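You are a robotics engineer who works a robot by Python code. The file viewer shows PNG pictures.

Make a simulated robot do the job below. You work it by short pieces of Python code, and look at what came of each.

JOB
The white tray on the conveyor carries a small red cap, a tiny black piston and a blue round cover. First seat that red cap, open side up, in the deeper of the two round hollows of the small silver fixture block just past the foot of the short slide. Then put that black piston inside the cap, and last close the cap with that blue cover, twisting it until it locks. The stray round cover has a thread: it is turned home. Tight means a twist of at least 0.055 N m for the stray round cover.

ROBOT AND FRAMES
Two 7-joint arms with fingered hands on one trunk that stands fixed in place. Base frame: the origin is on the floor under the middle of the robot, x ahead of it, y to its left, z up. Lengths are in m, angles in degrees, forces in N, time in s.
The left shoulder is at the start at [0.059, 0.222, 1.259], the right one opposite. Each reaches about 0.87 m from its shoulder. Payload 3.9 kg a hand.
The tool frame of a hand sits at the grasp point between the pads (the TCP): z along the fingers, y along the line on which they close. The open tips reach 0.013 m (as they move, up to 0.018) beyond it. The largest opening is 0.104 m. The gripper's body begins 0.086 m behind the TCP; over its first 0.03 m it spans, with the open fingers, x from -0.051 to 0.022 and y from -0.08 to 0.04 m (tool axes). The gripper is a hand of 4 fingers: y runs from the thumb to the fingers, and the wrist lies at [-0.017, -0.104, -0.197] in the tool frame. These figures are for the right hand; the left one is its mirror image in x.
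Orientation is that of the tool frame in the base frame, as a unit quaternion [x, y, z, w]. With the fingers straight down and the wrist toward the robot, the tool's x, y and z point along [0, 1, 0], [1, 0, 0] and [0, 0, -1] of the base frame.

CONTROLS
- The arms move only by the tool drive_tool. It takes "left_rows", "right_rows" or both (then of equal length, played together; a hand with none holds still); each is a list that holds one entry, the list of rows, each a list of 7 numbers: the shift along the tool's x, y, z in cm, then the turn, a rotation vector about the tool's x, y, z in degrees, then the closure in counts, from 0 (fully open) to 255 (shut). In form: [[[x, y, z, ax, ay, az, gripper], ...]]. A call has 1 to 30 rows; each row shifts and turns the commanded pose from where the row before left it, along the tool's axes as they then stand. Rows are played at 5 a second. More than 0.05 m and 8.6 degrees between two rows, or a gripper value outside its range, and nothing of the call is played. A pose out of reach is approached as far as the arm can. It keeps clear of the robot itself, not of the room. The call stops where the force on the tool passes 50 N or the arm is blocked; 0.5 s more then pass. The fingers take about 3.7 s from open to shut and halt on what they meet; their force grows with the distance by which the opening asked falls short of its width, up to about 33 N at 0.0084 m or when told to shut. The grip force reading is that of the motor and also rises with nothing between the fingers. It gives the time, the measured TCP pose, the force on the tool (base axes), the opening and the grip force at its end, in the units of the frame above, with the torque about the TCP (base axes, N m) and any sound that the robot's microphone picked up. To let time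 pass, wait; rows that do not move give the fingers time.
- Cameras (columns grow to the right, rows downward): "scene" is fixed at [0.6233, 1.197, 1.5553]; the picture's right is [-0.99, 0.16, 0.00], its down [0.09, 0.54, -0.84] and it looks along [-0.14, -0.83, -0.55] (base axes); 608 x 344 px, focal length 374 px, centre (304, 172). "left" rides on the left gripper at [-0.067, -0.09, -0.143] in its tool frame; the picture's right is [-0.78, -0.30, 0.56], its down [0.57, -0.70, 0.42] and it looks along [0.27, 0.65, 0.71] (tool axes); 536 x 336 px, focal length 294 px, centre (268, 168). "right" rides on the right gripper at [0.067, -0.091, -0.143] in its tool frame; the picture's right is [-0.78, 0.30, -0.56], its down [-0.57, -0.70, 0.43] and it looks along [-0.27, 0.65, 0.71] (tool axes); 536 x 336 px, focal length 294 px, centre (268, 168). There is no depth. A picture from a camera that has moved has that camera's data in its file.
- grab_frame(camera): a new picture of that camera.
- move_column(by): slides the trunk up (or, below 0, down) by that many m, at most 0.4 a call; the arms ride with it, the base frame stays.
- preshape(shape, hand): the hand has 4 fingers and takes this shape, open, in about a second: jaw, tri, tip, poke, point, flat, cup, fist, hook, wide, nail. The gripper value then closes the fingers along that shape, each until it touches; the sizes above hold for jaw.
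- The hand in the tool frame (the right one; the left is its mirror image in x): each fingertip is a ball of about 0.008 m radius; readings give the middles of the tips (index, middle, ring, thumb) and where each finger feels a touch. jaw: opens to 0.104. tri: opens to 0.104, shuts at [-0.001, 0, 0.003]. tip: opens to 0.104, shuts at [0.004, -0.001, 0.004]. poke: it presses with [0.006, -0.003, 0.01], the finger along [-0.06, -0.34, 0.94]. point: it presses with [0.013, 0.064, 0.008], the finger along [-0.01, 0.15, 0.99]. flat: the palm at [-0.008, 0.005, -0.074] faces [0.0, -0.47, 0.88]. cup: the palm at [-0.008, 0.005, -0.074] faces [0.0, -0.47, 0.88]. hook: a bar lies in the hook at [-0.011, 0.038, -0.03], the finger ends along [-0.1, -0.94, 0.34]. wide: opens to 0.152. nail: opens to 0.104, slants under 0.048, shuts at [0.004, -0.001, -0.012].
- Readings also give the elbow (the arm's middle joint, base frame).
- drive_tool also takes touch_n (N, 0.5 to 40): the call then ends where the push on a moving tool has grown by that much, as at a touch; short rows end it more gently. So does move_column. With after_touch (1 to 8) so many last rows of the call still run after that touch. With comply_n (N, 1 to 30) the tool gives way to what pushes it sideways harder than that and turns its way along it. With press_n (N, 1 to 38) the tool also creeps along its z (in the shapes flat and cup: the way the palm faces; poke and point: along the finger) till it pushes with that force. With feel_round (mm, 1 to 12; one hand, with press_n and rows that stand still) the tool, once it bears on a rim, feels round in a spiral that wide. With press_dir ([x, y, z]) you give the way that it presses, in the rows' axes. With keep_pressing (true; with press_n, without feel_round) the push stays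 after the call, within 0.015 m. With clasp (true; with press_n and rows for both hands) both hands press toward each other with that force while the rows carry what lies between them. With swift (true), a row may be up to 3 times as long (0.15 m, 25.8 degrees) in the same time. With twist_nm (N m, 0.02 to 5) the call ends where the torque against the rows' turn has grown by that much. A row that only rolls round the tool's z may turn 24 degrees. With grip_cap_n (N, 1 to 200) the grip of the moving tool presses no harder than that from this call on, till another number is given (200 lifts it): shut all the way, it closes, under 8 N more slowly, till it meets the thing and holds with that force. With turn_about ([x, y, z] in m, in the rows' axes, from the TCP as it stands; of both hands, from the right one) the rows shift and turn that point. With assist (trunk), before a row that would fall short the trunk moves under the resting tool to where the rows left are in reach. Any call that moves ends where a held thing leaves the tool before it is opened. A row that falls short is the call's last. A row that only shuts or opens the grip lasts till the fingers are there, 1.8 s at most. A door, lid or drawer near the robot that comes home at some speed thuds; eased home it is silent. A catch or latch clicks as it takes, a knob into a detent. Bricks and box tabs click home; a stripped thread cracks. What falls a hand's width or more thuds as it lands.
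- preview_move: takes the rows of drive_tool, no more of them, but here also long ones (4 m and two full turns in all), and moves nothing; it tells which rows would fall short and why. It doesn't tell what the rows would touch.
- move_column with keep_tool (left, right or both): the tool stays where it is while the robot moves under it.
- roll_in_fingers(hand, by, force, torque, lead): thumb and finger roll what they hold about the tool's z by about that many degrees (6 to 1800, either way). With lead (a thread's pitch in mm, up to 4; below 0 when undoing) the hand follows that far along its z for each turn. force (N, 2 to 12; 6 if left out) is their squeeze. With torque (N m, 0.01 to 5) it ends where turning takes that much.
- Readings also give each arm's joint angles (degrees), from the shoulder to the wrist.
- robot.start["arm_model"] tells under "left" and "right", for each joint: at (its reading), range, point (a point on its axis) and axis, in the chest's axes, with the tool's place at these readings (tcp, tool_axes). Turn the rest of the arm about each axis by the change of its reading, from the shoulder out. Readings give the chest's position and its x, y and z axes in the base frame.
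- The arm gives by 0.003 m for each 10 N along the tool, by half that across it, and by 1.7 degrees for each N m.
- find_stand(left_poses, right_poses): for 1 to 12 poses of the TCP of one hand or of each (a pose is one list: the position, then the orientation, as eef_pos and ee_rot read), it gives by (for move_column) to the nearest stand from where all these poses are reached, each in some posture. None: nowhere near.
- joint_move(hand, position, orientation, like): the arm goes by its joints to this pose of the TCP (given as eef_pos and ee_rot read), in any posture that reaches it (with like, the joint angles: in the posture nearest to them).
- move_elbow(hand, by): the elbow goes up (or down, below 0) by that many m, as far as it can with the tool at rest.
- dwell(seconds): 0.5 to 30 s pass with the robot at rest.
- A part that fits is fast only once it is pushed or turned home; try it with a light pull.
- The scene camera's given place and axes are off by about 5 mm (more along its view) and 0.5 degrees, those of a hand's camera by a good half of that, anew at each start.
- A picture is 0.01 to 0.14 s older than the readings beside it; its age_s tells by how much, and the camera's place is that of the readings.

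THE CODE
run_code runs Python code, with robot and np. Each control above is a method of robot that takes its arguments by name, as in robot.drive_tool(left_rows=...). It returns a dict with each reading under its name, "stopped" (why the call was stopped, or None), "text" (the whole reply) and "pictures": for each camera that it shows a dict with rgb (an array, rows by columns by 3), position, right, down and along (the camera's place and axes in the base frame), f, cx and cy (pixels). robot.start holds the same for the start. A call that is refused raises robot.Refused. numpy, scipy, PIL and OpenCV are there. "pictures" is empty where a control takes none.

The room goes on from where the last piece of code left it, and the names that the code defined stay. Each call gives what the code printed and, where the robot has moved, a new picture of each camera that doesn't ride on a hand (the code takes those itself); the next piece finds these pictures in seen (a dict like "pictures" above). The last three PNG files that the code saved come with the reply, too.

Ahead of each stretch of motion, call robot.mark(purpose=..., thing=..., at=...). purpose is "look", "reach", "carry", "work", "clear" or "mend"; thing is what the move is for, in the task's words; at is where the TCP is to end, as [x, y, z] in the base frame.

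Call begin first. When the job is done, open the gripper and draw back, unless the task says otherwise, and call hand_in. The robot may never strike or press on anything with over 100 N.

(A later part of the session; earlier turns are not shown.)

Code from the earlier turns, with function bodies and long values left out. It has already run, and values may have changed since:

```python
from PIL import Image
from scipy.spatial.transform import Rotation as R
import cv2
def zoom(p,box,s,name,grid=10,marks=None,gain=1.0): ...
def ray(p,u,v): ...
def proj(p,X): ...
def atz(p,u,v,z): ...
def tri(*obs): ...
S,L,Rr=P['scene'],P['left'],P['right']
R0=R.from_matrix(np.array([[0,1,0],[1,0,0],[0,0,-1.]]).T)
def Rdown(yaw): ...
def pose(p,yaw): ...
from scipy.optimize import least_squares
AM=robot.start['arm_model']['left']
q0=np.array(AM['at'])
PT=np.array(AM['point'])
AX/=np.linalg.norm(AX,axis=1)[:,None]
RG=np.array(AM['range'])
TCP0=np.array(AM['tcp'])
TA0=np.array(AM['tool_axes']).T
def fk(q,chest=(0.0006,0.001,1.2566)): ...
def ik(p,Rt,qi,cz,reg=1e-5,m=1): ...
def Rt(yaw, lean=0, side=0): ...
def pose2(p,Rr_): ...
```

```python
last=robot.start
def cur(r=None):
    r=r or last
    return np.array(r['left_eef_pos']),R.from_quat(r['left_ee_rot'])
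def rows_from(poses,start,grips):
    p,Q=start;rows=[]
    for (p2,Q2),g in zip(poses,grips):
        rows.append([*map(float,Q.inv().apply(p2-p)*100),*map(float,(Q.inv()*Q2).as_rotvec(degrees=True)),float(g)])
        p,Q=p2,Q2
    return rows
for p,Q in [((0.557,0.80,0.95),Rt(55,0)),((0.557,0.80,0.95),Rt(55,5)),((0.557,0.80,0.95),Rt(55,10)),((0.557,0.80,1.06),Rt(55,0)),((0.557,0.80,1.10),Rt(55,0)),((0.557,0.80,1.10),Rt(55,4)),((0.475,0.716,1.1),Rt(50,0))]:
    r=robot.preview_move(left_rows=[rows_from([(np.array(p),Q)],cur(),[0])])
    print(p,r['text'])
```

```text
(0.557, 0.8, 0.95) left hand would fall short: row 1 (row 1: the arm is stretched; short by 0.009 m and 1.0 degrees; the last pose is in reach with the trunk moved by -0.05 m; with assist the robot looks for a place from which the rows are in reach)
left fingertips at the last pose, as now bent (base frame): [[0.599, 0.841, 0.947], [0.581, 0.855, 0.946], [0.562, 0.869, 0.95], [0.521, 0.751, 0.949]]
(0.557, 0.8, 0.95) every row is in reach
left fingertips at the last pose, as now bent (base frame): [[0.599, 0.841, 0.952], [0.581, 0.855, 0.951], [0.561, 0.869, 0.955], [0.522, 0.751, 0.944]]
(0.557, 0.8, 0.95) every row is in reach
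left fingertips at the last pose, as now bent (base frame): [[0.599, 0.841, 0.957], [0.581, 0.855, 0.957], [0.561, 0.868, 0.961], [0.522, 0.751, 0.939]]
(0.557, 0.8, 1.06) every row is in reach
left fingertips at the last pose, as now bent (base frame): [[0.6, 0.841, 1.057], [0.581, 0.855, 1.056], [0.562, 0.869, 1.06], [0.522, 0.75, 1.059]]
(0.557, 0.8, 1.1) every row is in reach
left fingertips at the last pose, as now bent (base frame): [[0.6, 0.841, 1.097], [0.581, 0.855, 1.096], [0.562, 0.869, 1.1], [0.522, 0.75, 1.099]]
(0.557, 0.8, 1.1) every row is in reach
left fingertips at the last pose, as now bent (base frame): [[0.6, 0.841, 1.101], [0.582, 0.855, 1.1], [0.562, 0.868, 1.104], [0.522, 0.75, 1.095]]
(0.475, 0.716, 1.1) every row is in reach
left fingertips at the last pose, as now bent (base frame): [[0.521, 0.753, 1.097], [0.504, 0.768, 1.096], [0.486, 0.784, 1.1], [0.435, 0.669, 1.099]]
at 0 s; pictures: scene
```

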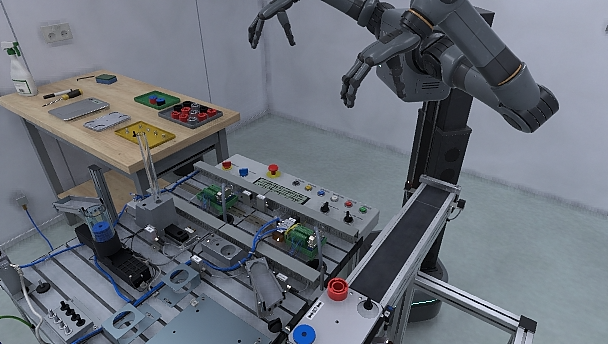

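```python
print('sensor',tri((S,180+182/11,215+482/11),(L,310+108/11,95+380/11)))
print('tie1',tri((S,180+657/11,215+525/11),(L,310+392/11,95+765/11)))
print('tie2',tri((S,180+782/11,215+413/11),(L,310+503/11,95+800/11)))
print('slide foot',tri((S,180+725/11,215+510/11),(L,310+325/11,95+835/11)))
print('slide foot2',tri((S,180+932/11,215+465/11),(L,310+485/11,95+975/11)))
print('duct seam',tri((S,180+425/11,215+155/11),(L,310+748/11,95+197/11)))
print('slide top',tri((S,180+955/11,215+1030/11),(L,775/3,655/3)))
print('conv end',atz(S,1265/3,535/3,0.945),atz(S,1380/3,570/3,0.945))
print('estop',tri((S,820/3,500/3),(Rr,421/3,887/3)))
print('tube base',tri((S,475/3,603/3),(Rr,393/3,192/3),(L,1068/3,125/3)))
def ortho(p,c,z,half,res):
    n=int(2*half/res)
    i,j=np.mgrid[0:n,0:n]
    X=np.stack([c[0]+half-(i+.5)*res,c[1]+half-(j+.5)*res,np.full(i.shape,z)],-1)
    uv=proj(p,X.reshape(-1,3)).reshape(n,n,2).astype(np.float32)-0.5
    return cv2.remap(p['rgb'],uv[...,0],uv[...,1],cv2.INTER_CUBIC)
a=np.hstack([ortho(p,(0.71,0.42),0.809,0.15,0.0005) for p in (S,L,Rr)])
Image.fromarray(a).save('a.png')
```

```text
sensor (array([0.7889, 0.4657, 0.835 ]), [array([-0.95, -0.78]), array([0.22, 1.25])])
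tie1 (array([0.6803, 0.463 , 0.7978]), [array([-0.72, -0.47]), array([0.14, 0.98])])
tie2 (array([0.6472, 0.4468, 0.8139]), [array([-0.51, -0.32]), array([0.1 , 0.73])])
slide foot (array([0.662 , 0.4813, 0.8183]), [array([-0.51, -0.32]), array([0.09, 0.7 ])])
slide foot2 (array([0.6128, 0.4702, 0.8148]), [array([-0.92, -0.55]), array([0.18, 1.3 ])])
duct seam (array([0.739 , 0.3313, 0.8129]), [array([-1.05, -0.9 ]), array([0.26, 1.71])])
slide top (array([0.6243, 0.6893, 0.8921]), [array([-2.93, -1.6 ]), array([0.21, 3.1 ])])
conv end [0.1376 0.3622 0.945 ] [0.0568 0.4344 0.945 ]
estop (array([ 0.5438, -0.0184,  0.7905]), [array([-0.61, -0.11]), array([-0.96,  1.08])])
tube base (array([0.9052, 0.2668, 0.8911]), [array([-1.38, -1.42]), array([-0.48,  0.46]), array([0.27, 1.81])])
at 0 s; pictures: a.png
```

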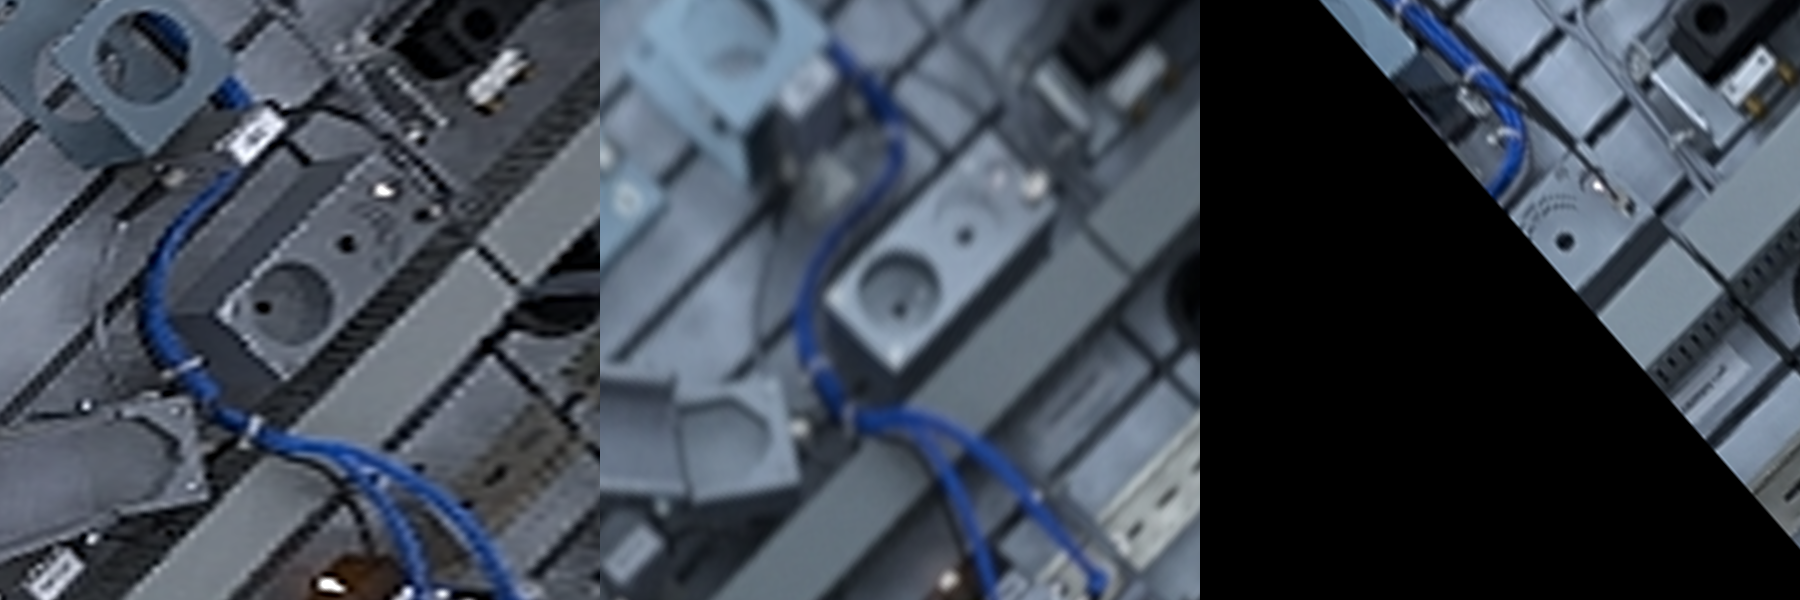

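```python
from scipy.spatial.transform import Slerp
from scipy.interpolate import CubicSpline
def cnt(w): return float(np.clip(255*(1-w/0.104),0,255))
G=[0.0]; SH=[]
def show(r):
    global last
    last=r
    p,Q=cur(r); M=Q.as_matrix()
    print('t',r['time'],'stop',r['stopped'],'pos',p,'yaw',round(np.degrees(np.arctan2(M[1,1],M[0,1])),1),'z',M[:,2])
    for k in r:
        if k.startswith('left_') and k not in('left_eef_pos','left_ee_rot'): print('  ',k,r[k])
        elif k not in robot.start and not k.startswith('right_'): print('  *',k,r[k])
    print('   chest',r.get('chest position'))
def bez(ctrl,s):
    c=[np.array(x,float) for x in ctrl]
    while len(c)>1: c=[(1-s)*a+s*b for a,b in zip(c[:-1],c[1:])]
    return c[0]
def plan(p1,Q1=None,g=None,via=(),step=0.03,astep=6,n=None,ease=True,start=None):
    p0,Q0=start or cur()
    if Q1 is None: Q1=Q0
    if g is None: g=G[0]
    ss=np.linspace(0,1,201); pts=np.array([bez([p0,*via,p1],s) for s in ss])
    ln=np.r_[0,np.cumsum(np.linalg.norm(np.diff(pts,axis=0),axis=1))]+ss*1e-9
    ang=np.degrees((Q0.inv()*Q1).magnitude())
    k=1.5 if ease else 1
    if n is None: n=int(max(1,np.ceil(k*max(ln[-1]/step,ang/astep))))
    t=np.arange(1,n+1)/n
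    if ease: t=3*t**2-2*t**3
    sl=Slerp([0,1],R.concatenate([Q0,Q1]))
    poses=[(bez([p0,*via,p1],np.interp(x*ln[-1],ln,ss)),sl(min(x,1))) for x in t]
    return rows_from(poses,(p0,Q0),G[0]+(g-G[0])*np.arange(1,n+1)/n)
def drive(rows,**kw):
    r=robot.drive_tool(left_rows=[rows],**kw); G[0]=rows[-1][6]; show(r); return r
def snap(name=None,s=3,gain=1.25):
    p=robot.grab_frame(camera='left')['pictures']['left']
    p['scene']=robot.grab_frame(camera='scene')['pictures']['scene']
    p['tcp'],p['Q']=cur(); p['tips']=np.array(last['left_fingertips'])
    SH.append(p); print('shot',len(SH)-1)
    if name: zoom(p,(0,0,536,336),s,name,grid=50,gain=gain)
    return p
L['tcp'],L['Q']=cur(robot.start);L['tips']=np.array(robot.start['left_fingertips']);L['scene']=S;SH.append(L)
robot.mark(purpose='reach',thing='small red cap',at=[0.475,0.716,0.96])
show(robot.move_column(by=-0.09))
show(robot.preshape(shape='tri',hand='left'))
snap('a.png')
rows=plan((0.475,0.716,1.03),Rt(45),cnt(0.068),via=[(0.46,0.69,1.16)],step=0.04)
print(len(rows),robot.preview_move(left_rows=[rows])['text'])
r=drive(rows)
snap('b.png')
```

```text
t 1.6 stop None pos [0.3567 0.49   1.1811] yaw 0.0 z [ 0.0014 -0.0014 -1.    ]
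   left_contact_force [-0.4, -0.2, 0.1]
   left_moment [0.0, -0.02, 0.0]
   left_finger_gap 0.1032
   left_gripper_force 0.1
   left_shape jaw
   left_fingertips [[-0.0114, 0.0587, 0.0034], [0.0107, 0.0598, 0.0049], [0.0352, 0.0605, 0.0007], [-0.0002, -0.0595, 0.0006]]
   left_joint angles [-31.5, 74.6, 74.1, 124.2, 95.5, -96.3, 14.7]
   left_elbow [-0.0022, 0.506, 1.135]
   chest [-0.0007, -0.0001, 1.1648]
t 2.5 stop None pos [0.3567 0.4896 1.1795] yaw 0.0 z [ 0.0014 -0.0014 -1.    ]
   left_contact_force [-0.5, 0.0, -0.7]
   left_moment [0.0, -0.04, 0.02]
   left_finger_gap 0.1038
   left_gripper_force 0.1
   left_shape tri
   left_fingertips [[-0.0114, 0.0587, 0.0034], [0.0107, 0.0598, 0.0049], [0.0303, -0.0077, -0.0497], [-0.0002, -0.0595, 0.0006]]
   left_joint angles [-31.5, 74.5, 74.1, 124.2, 95.5, -96.2, 14.7]
   left_elbow [-0.0022, 0.506, 1.135]
   chest [-0.0003, 0.0001, 1.1648]
shot 1
12 every row is in reach
left fingertips at the last pose, as now bent (base frame): [[0.526, 0.749, 1.028], [0.51, 0.766, 1.027], [0.449, 0.732, 1.08], [0.433, 0.674, 1.03]]
t 5.4 stop None pos [0.4755 0.7161 1.0312] yaw 44.8 z [-0.0045 -0.0003 -1.    ]
   left_contact_force [-0.1, -0.1, 0.2]
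   left_moment [0.01, 0.0, 0.03]
   left_finger_gap 0.0705
   left_gripper_force 0.1
   left_shape tri
   left_fingertips [[-0.0113, 0.0411, 0.0036], [0.0108, 0.0418, 0.0036], [0.0314, -0.0076, -0.0544], [0.0005, -0.0429, 0.0026]]
   left_joint angles [-36.7, 101.5, 28.7, 84.0, 79.3, -55.1, 42.6]
   left_elbow [0.0701, 0.5043, 1.2286]
  * left joints allow a turn about the tool's z of [70.0, -70.0]
   chest [-0.0003, 0.0001, 1.1648]
shot 2
at 5 s; pictures: scene, a.png, b.png
```

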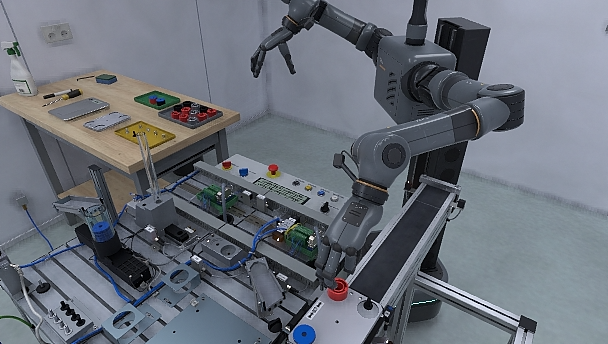

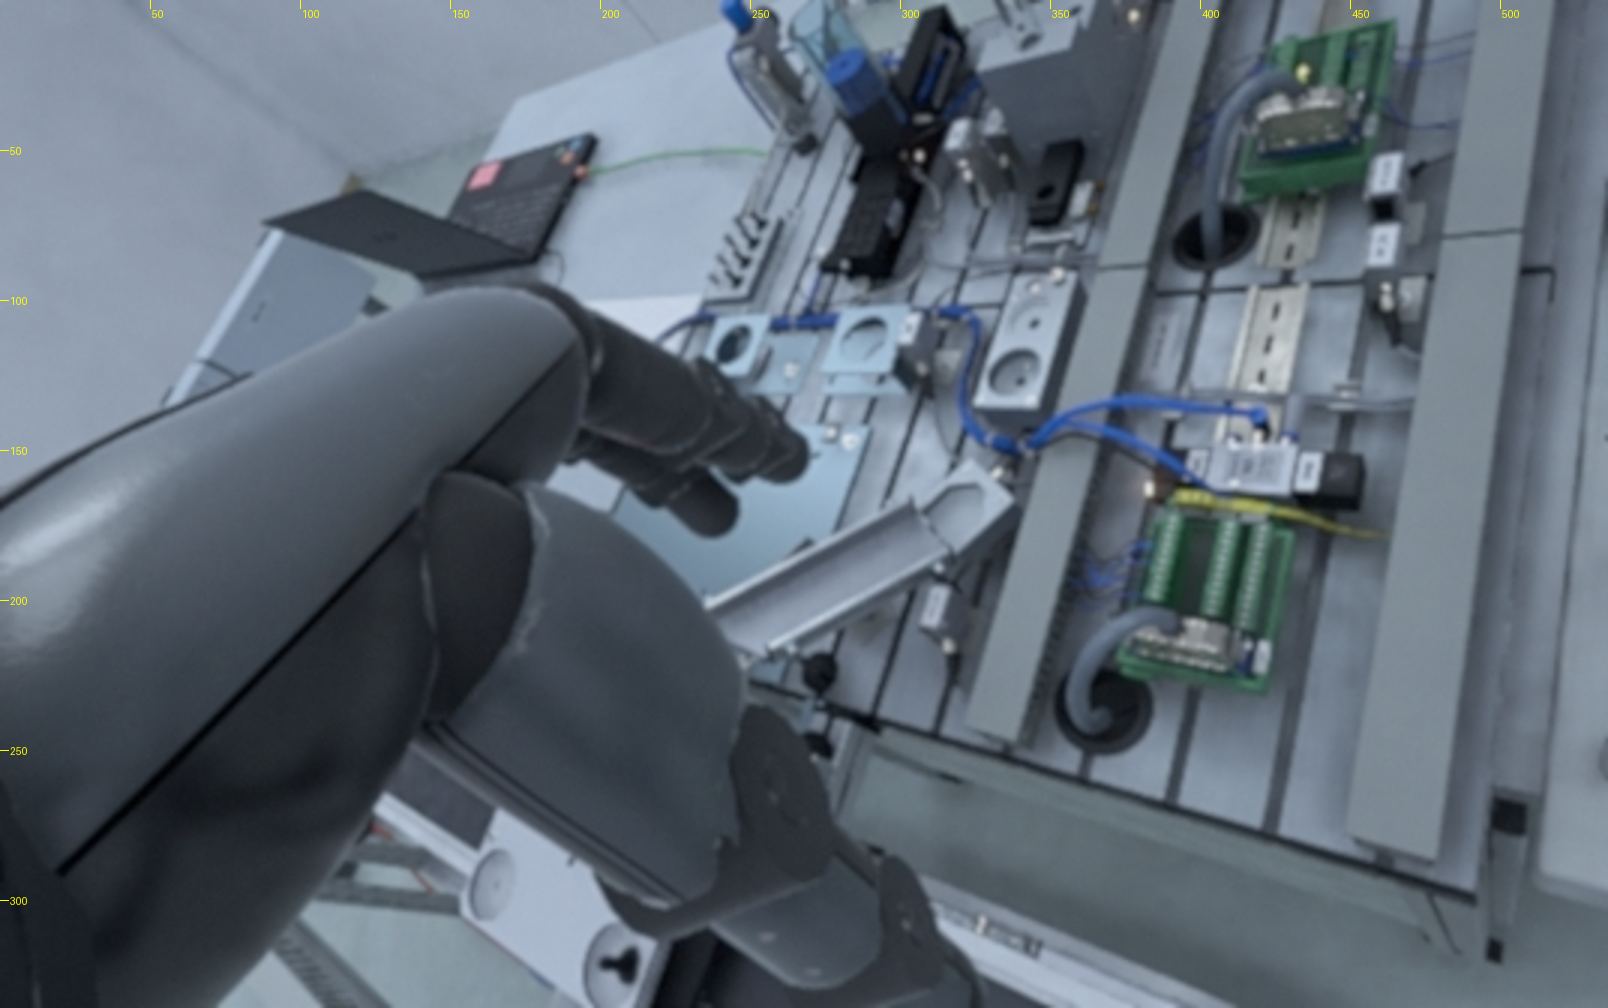

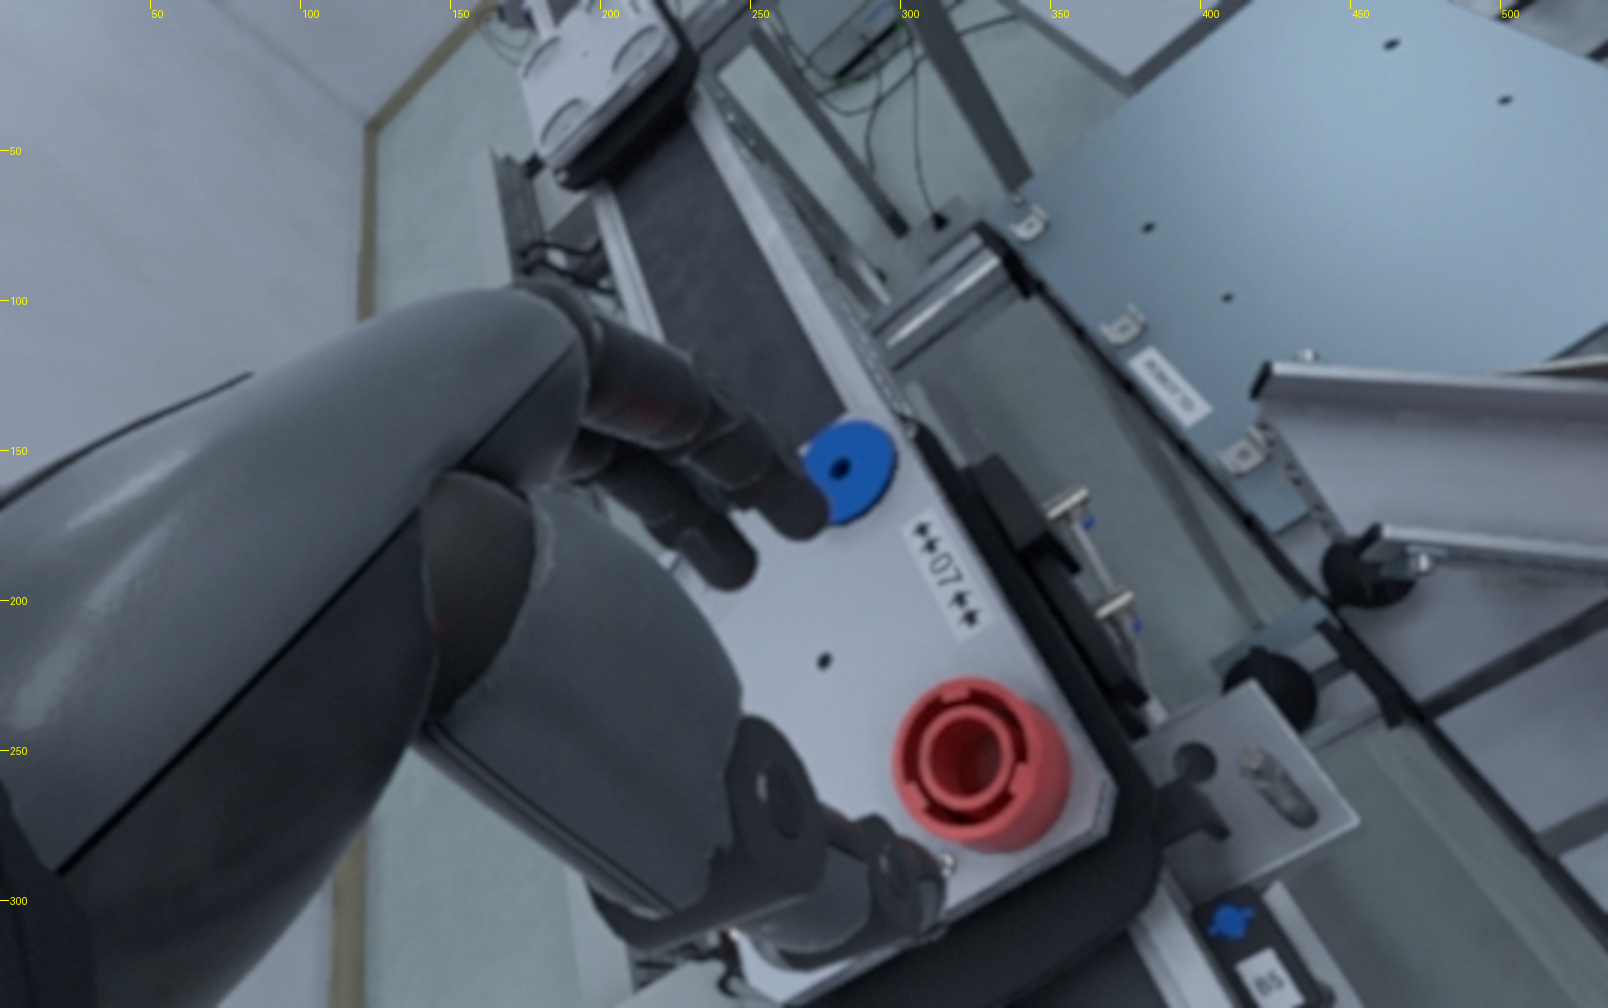

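```python
print(last['text'])
H=SH[2]
zoom(H,(285,215,380,295),14,'a.png',gain=1.3)
zoom(H,(250,125,335,230),12,'b.png',gain=1.5)
zoom(H['scene'],(280,200,400,344),9,'c.png',gain=1.3)
for p in SH:
    Q=p['Q'].inv()
    print(Q.apply(p['position']-p['tcp']),Q.apply(p['right']),Q.apply(p['down']),Q.apply(p['along']))
```

```text
time: 5.4
left_eef_pos: [0.4755, 0.7161, 1.0312]
left_ee_rot: [0.384, 0.923, -0.001, -0.002]
left_contact_force: [-0.1, -0.1, 0.2]
left_moment: [0.01, 0.0, 0.03]
left_finger_gap: 0.0705
left_gripper_force: 0.1
left_shape: tri
left_fingertips: [[-0.0113, 0.0411, 0.0036], [0.0108, 0.0418, 0.0036], [0.0314, -0.0076, -0.0544], [0.0005, -0.0429, 0.0026]]
left_joint angles: [-36.7, 101.5, 28.7, 84.0, 79.3, -55.1, 42.6]
left_elbow: [0.0701, 0.5043, 1.2286]
right_eef_pos: [0.5194, 0.0119, 1.1765]
right_ee_rot: [0.707, 0.707, 0.0, -0.001]
right_contact_force: [0.5, -0.4, -0.4]
right_moment: [-0.01, 0.02, 0.01]
right_finger_gap: 0.1037
right_gripper_force: 0.0
right_shape: jaw
right_fingertips: [[0.0126, 0.0595, 0.0031], [-0.0111, 0.0597, 0.0037], [-0.035, 0.0602, -0.0004], [0.0004, -0.06, 0.0006]]
right_joint angles: [105.4, 52.6, -65.6, 96.0, -99.7, 90.8, -113.9]
right_elbow: [0.3289, -0.329, 1.3103]
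left joints allow a turn about the tool's z of: [70.0, -70.0]
trunk travel left (down, up): [-0.619, 0.321]
chest position: [-0.0003, 0.0001, 1.1648]
chest axes: [[1.0, 0.0, -0.0001], [0.0, 1.0, -0.0002], [0.0001, 0.0002, 1.0]]
[-0.0669 -0.0916 -0.1434] [-0.7755 -0.2965  0.5574] [ 0.5727 -0.7021  0.4233] [0.2659 0.6474 0.7143]
[-0.0665 -0.0905 -0.1429] [-0.7762 -0.2958  0.5569] [ 0.5716 -0.7026  0.4237] [0.266  0.6472 0.7143]
[-0.0662 -0.0909 -0.1428] [-0.7762 -0.297   0.5562] [ 0.5727 -0.7011  0.4249] [0.2638 0.6483 0.7143]
at 5 s; pictures: a.png, b.png, c.png
```

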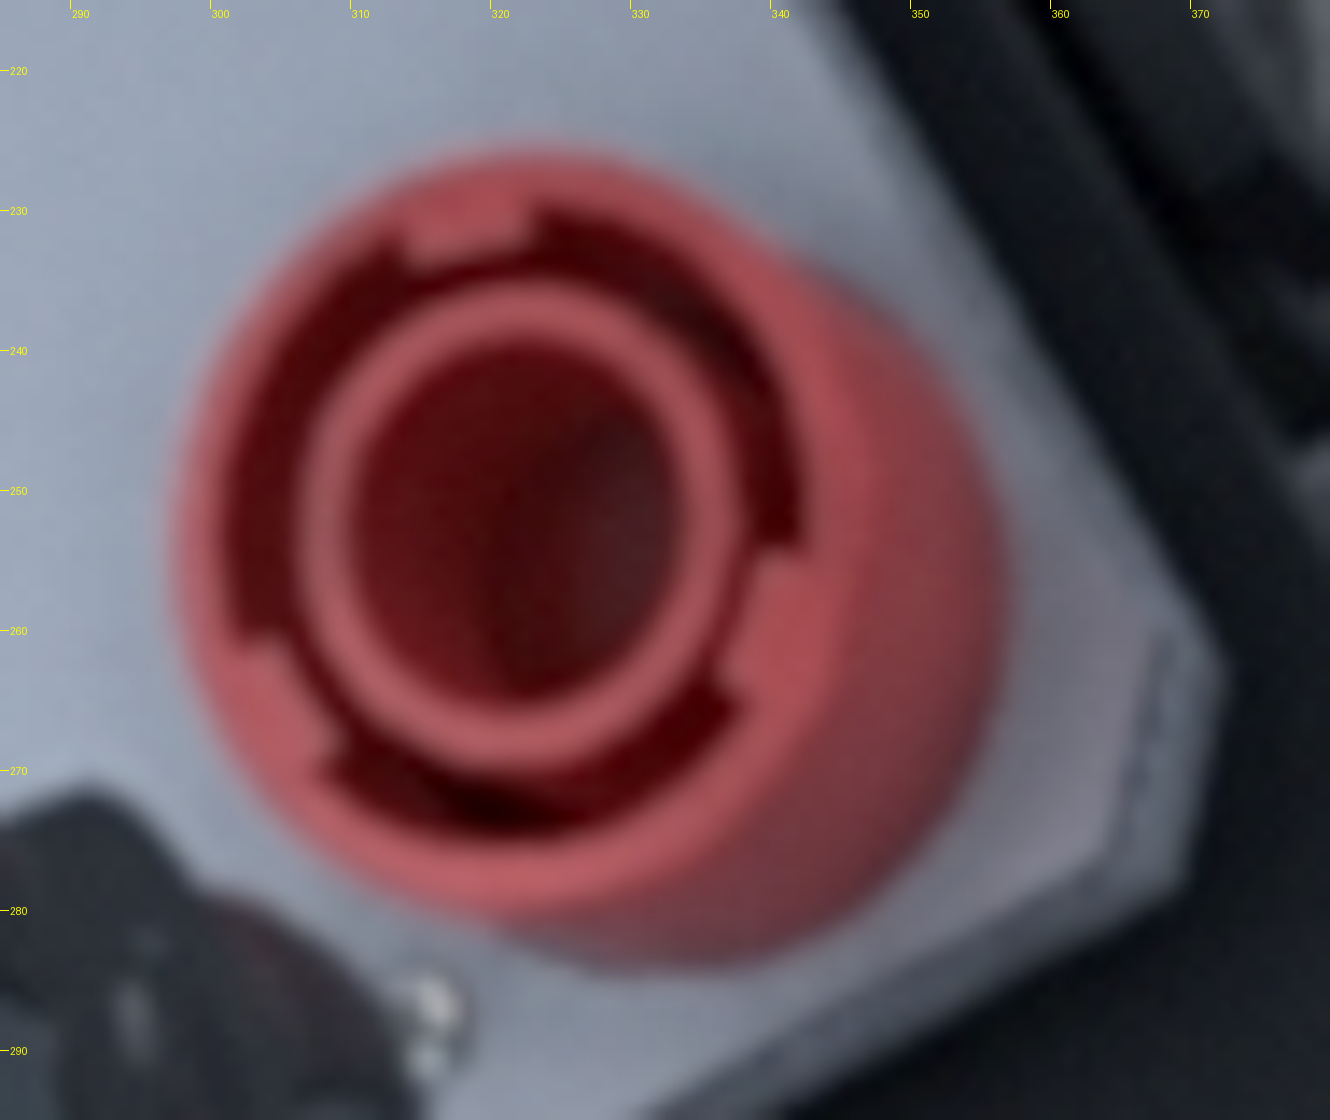

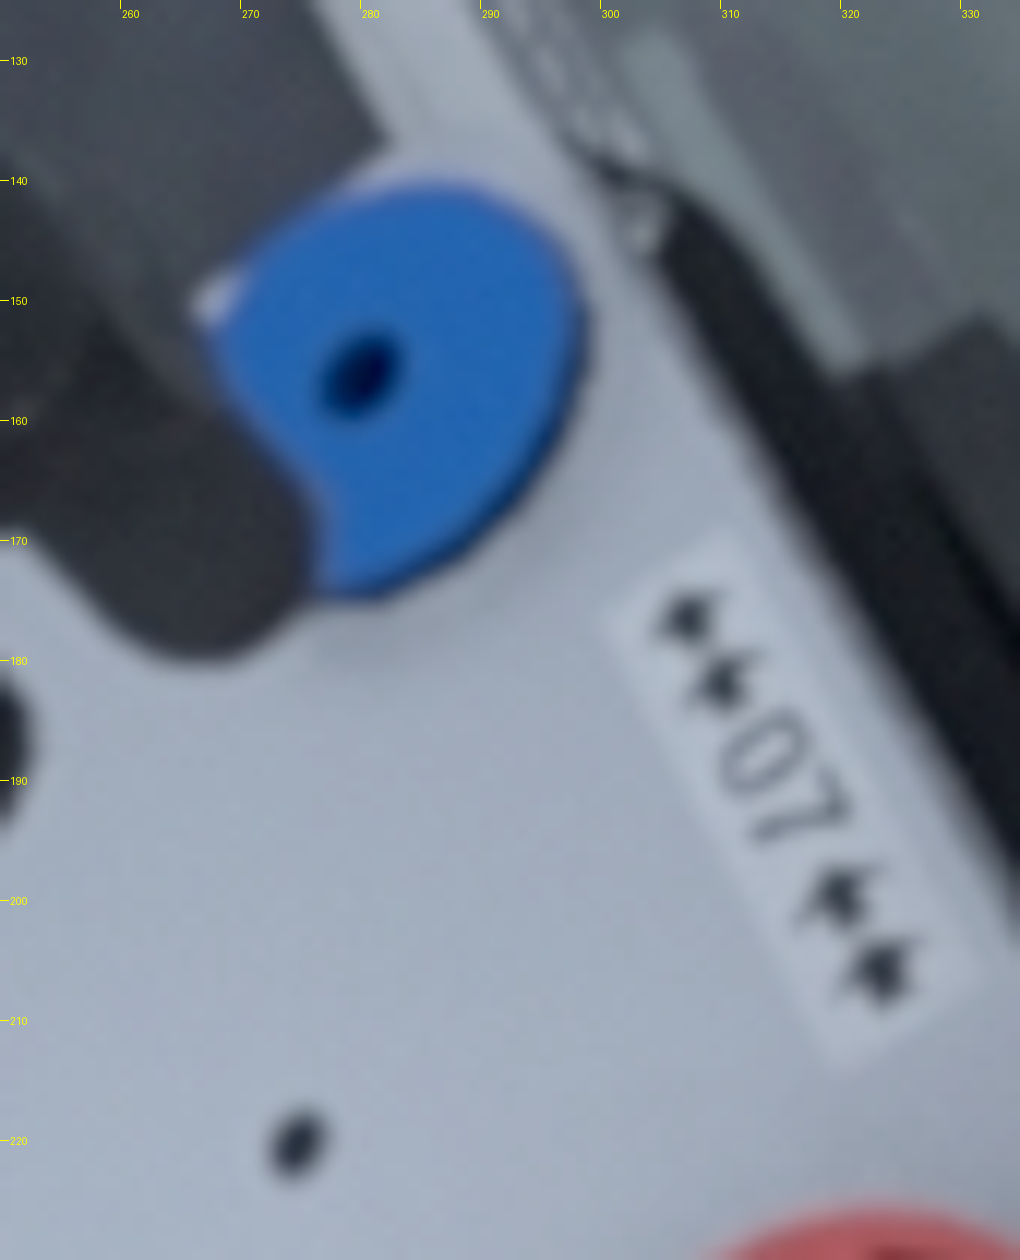

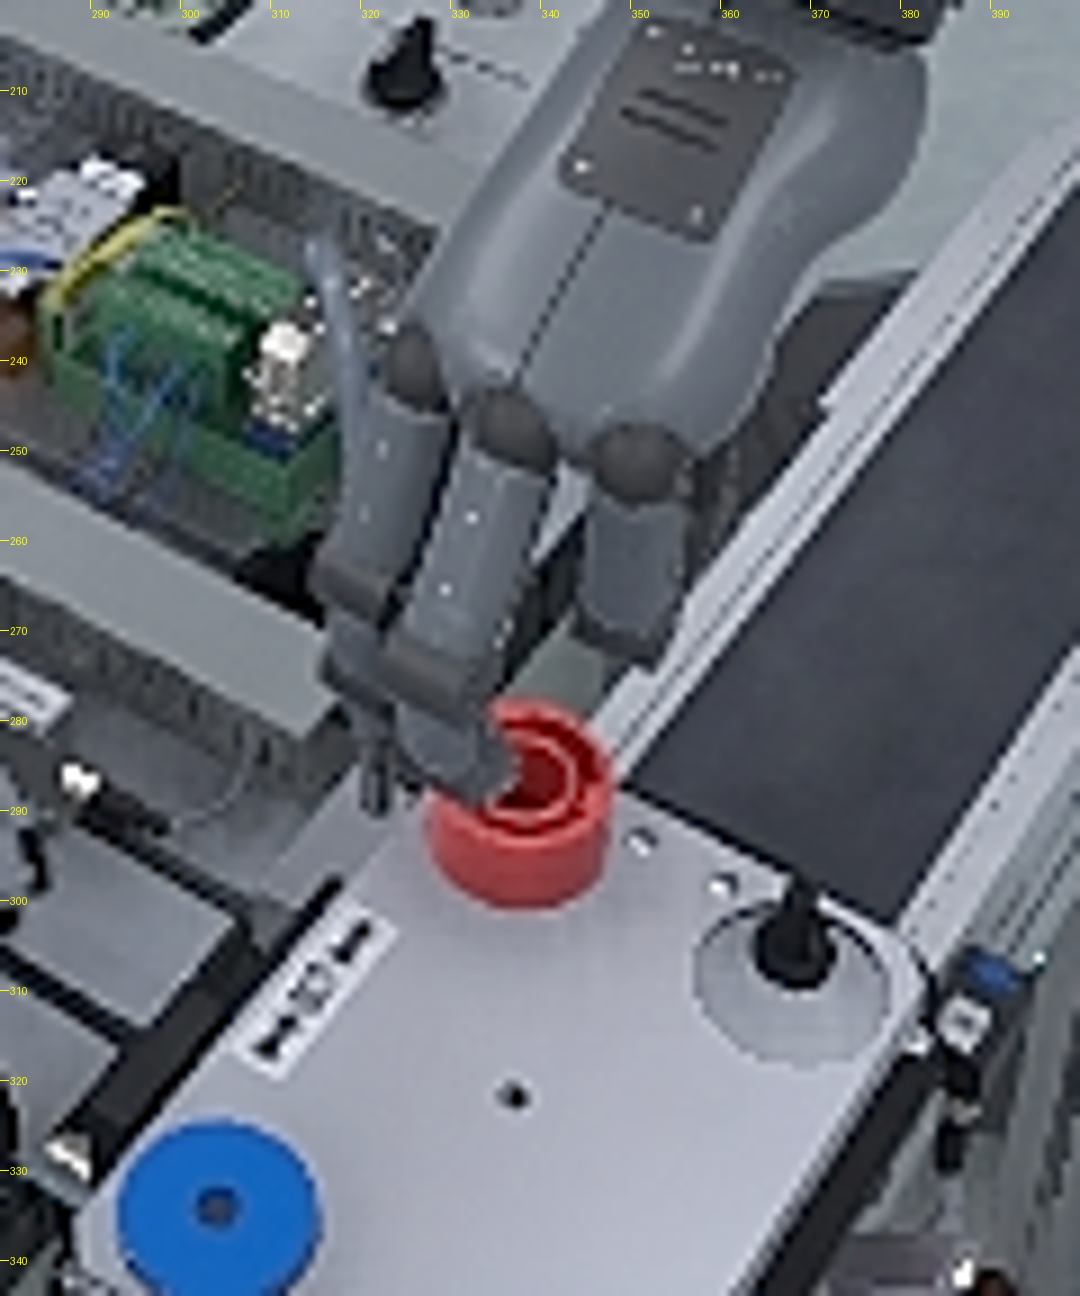

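```python
print('cap',tri((S,280+697/12,260+314/12),(H,285+517/14,215+524/14)))
print('cover',tri((S,280+291/12,260+889/12),(H,250+361/12,125+375/12)))
print('trayhole',tri((S,280+686/12,260+741/12),(H,250+298/12,125+1145/12)))
print('platehole1',tri((S,180+192/11,215+1055/11),(H,1505/3,100/3)))
def circ(c,r,n=72,ax=(0,0,1)):
    ax=np.array(ax,float);ax/=np.linalg.norm(ax);a=np.cross(ax,[1,0.1,0]);a/=np.linalg.norm(a);b=np.cross(ax,a)
    t=np.linspace(0,2*np.pi,n,endpoint=False)
    return np.array(c)+r*(np.outer(np.cos(t),a)+np.outer(np.sin(t),b))
def tipmarks(p,cam=None,r=0.008):
    cam=cam or p;m=[]
    for t in p['tips']:
        X=p['tcp']+p['Q'].apply(t)
        m+=[tuple(x) for x in proj(cam,circ(X,r,36,X-cam['position']))]
    return m
zoom(H,(200,120,330,330),6,'a.png',gain=1.6,marks=tipmarks(H))
zoom(SH[1],(200,110,300,200),10,'b.png',gain=1.6,marks=tipmarks(SH[1]))
zoom(S,(325,55,420,120),12,'c.png',gain=1.6,marks=tipmarks(L,S))
```

```text
cap (array([0.4749, 0.7152, 0.9585]), [array([-0.06,  0.02]), array([-0.06,  0.1 ])])
cover (array([0.5582, 0.7996, 0.9466]), [array([-0.62, -0.12]), array([-0.53,  0.9 ])])
trayhole (array([0.4922, 0.7818, 0.9416]), [array([-0.09,  0.03]), array([-0.08,  0.13])])
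platehole1 (array([0.7742, 0.6351, 0.8463]), [array([-1.67, -1.77]), array([-3.66,  4.77])])
at 5 s; pictures: a.png, b.png, c.png
```

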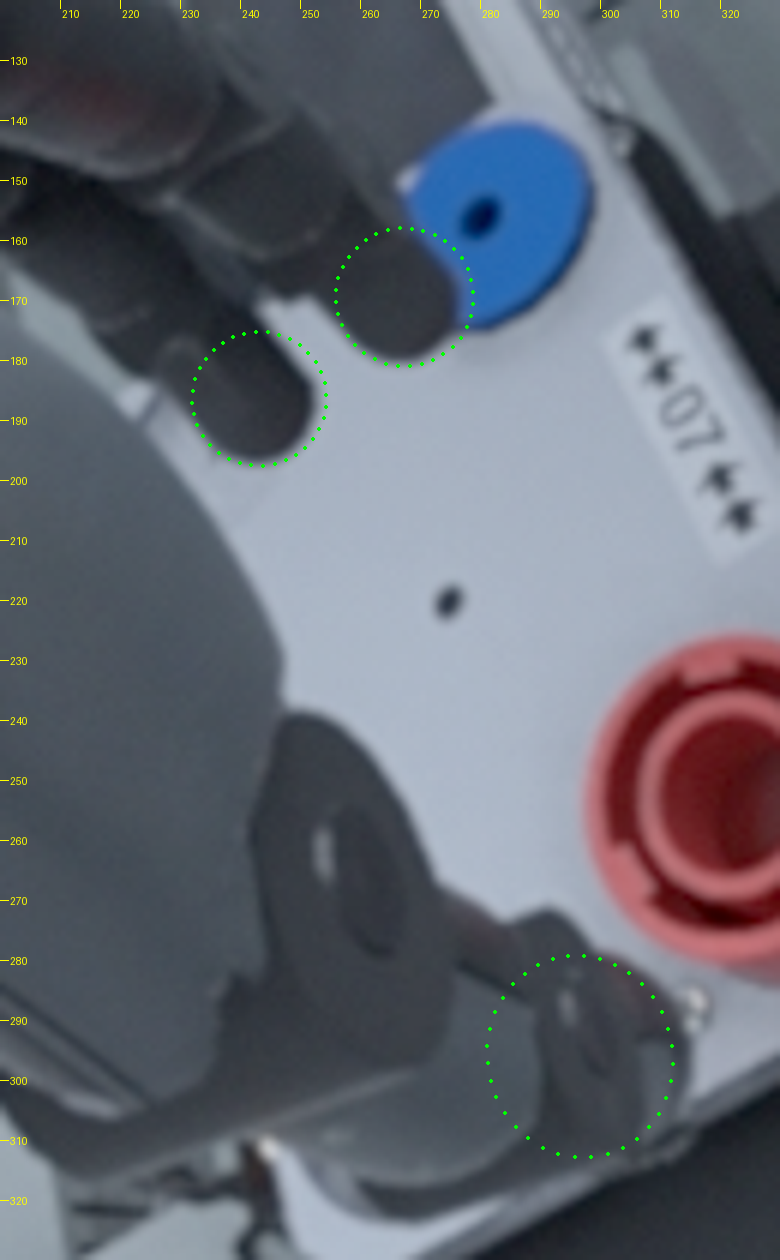

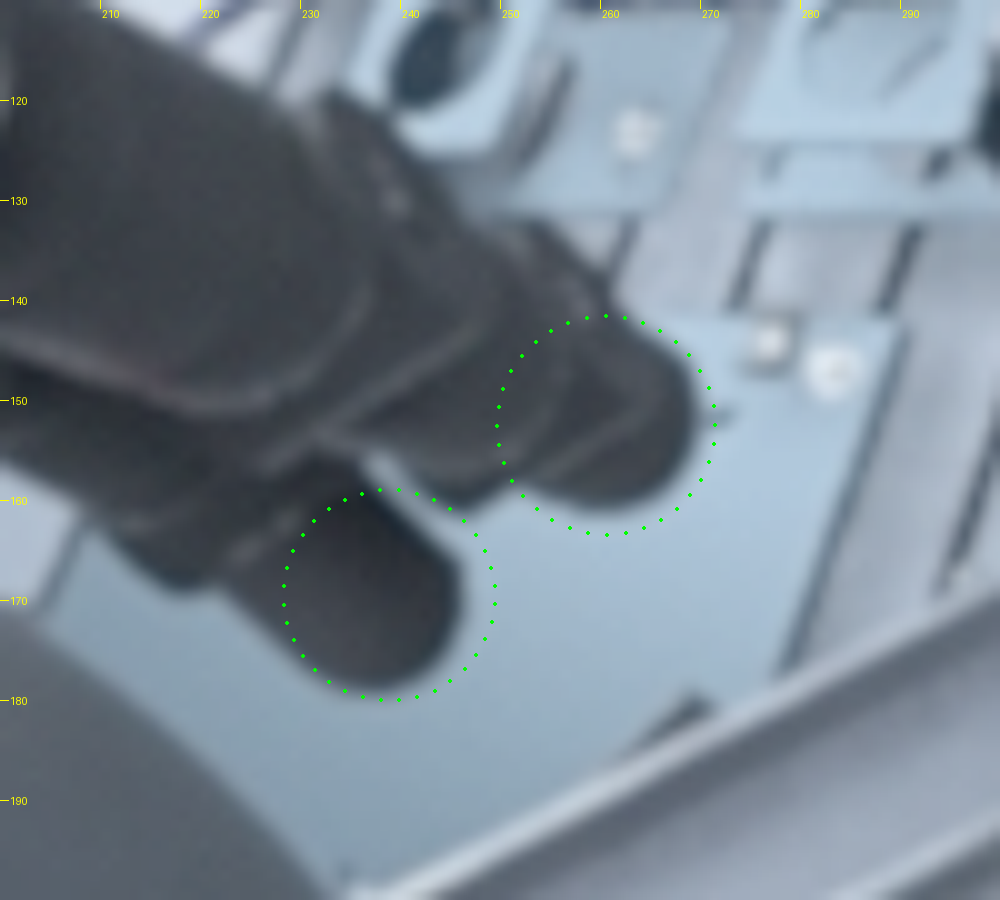

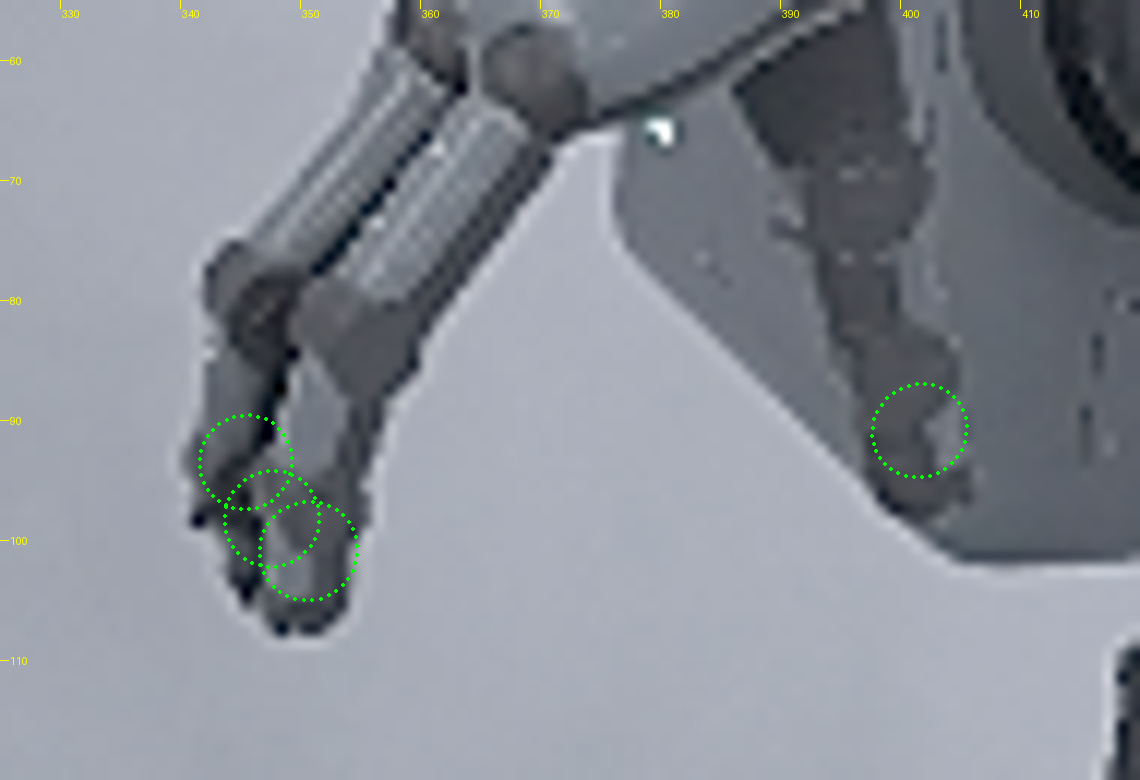

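```python
def blob(p,u,v,r=4,dark=True):
    g=p['rgb'].astype(float).mean(2)
    for _ in range(3):
        x0,y0=int(round(u-.5)),int(round(v-.5))
        yy,xx=np.mgrid[max(0,y0-r):min(g.shape[0],y0+r+1),max(0,x0-r):min(g.shape[1],x0+r+1)]
        w=g[yy,xx]; m=(xx+.5-u)**2+(yy+.5-v)**2<=r*r
        if dark: w=-w
        lo=np.percentile(w[m],25);hi=w[m].max()
        w=np.clip(w-(lo+0.3*(hi-lo)),0,None)*m
        u,v=(w*(xx+.5)).sum()/w.sum(),(w*(yy+.5)).sum()/w.sum()
    return u,v
for uv in [(592,932),(522,995),(717,1023)]: print('S',atz(S,*blob(S,uv[0]/3,uv[1]/3,3),0.785))
for uv in [(1391,44),(1505,100),(1148,228),(1228,298)]: print('H',atz(H,*blob(H,uv[0]/3,uv[1]/3),0.785))
for uv in [(814,495),(874,502),(766,627),(761,488)]: print('L',atz(L,*blob(L,uv[0]/3,uv[1]/3,3),0.785))
a=np.hstack([ortho(p,(0.72,0.58),0.785,0.3,0.001) for p in (S,L,H)])
Image.fromarray(a).save('a.png')
RR2=robot.grab_frame(camera='right')['pictures']['right']
zoom(RR2,(0,0,536,336),3,'b.png',grid=50)
rp={'tcp':np.array(last['right_eef_pos']),'Q':R.from_quat(last['right_ee_rot']),'tips':np.array(last['right_fingertips'])}
zoom(H['scene'],(235,30,310,90),14,'c.png',gain=1.6,marks=tipmarks(rp,S))
```

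```text
S [0.7828 0.5925 0.785 ]
S [0.8311 0.6413 0.785 ]
S [0.6851 0.6885 0.785 ]
H [0.8902 0.6874 0.785 ]
H [0.8405 0.6373 0.785 ]
H [0.7902 0.787  0.785 ]
H [0.7404 0.7368 0.785 ]
L [0.8395 0.6444 0.785 ]
L [0.7907 0.594  0.785 ]
L [0.7404 0.7419 0.785 ]
L [0.9013 0.6822 0.785 ]
at 5 s; pictures: a.png, b.png, c.png
```

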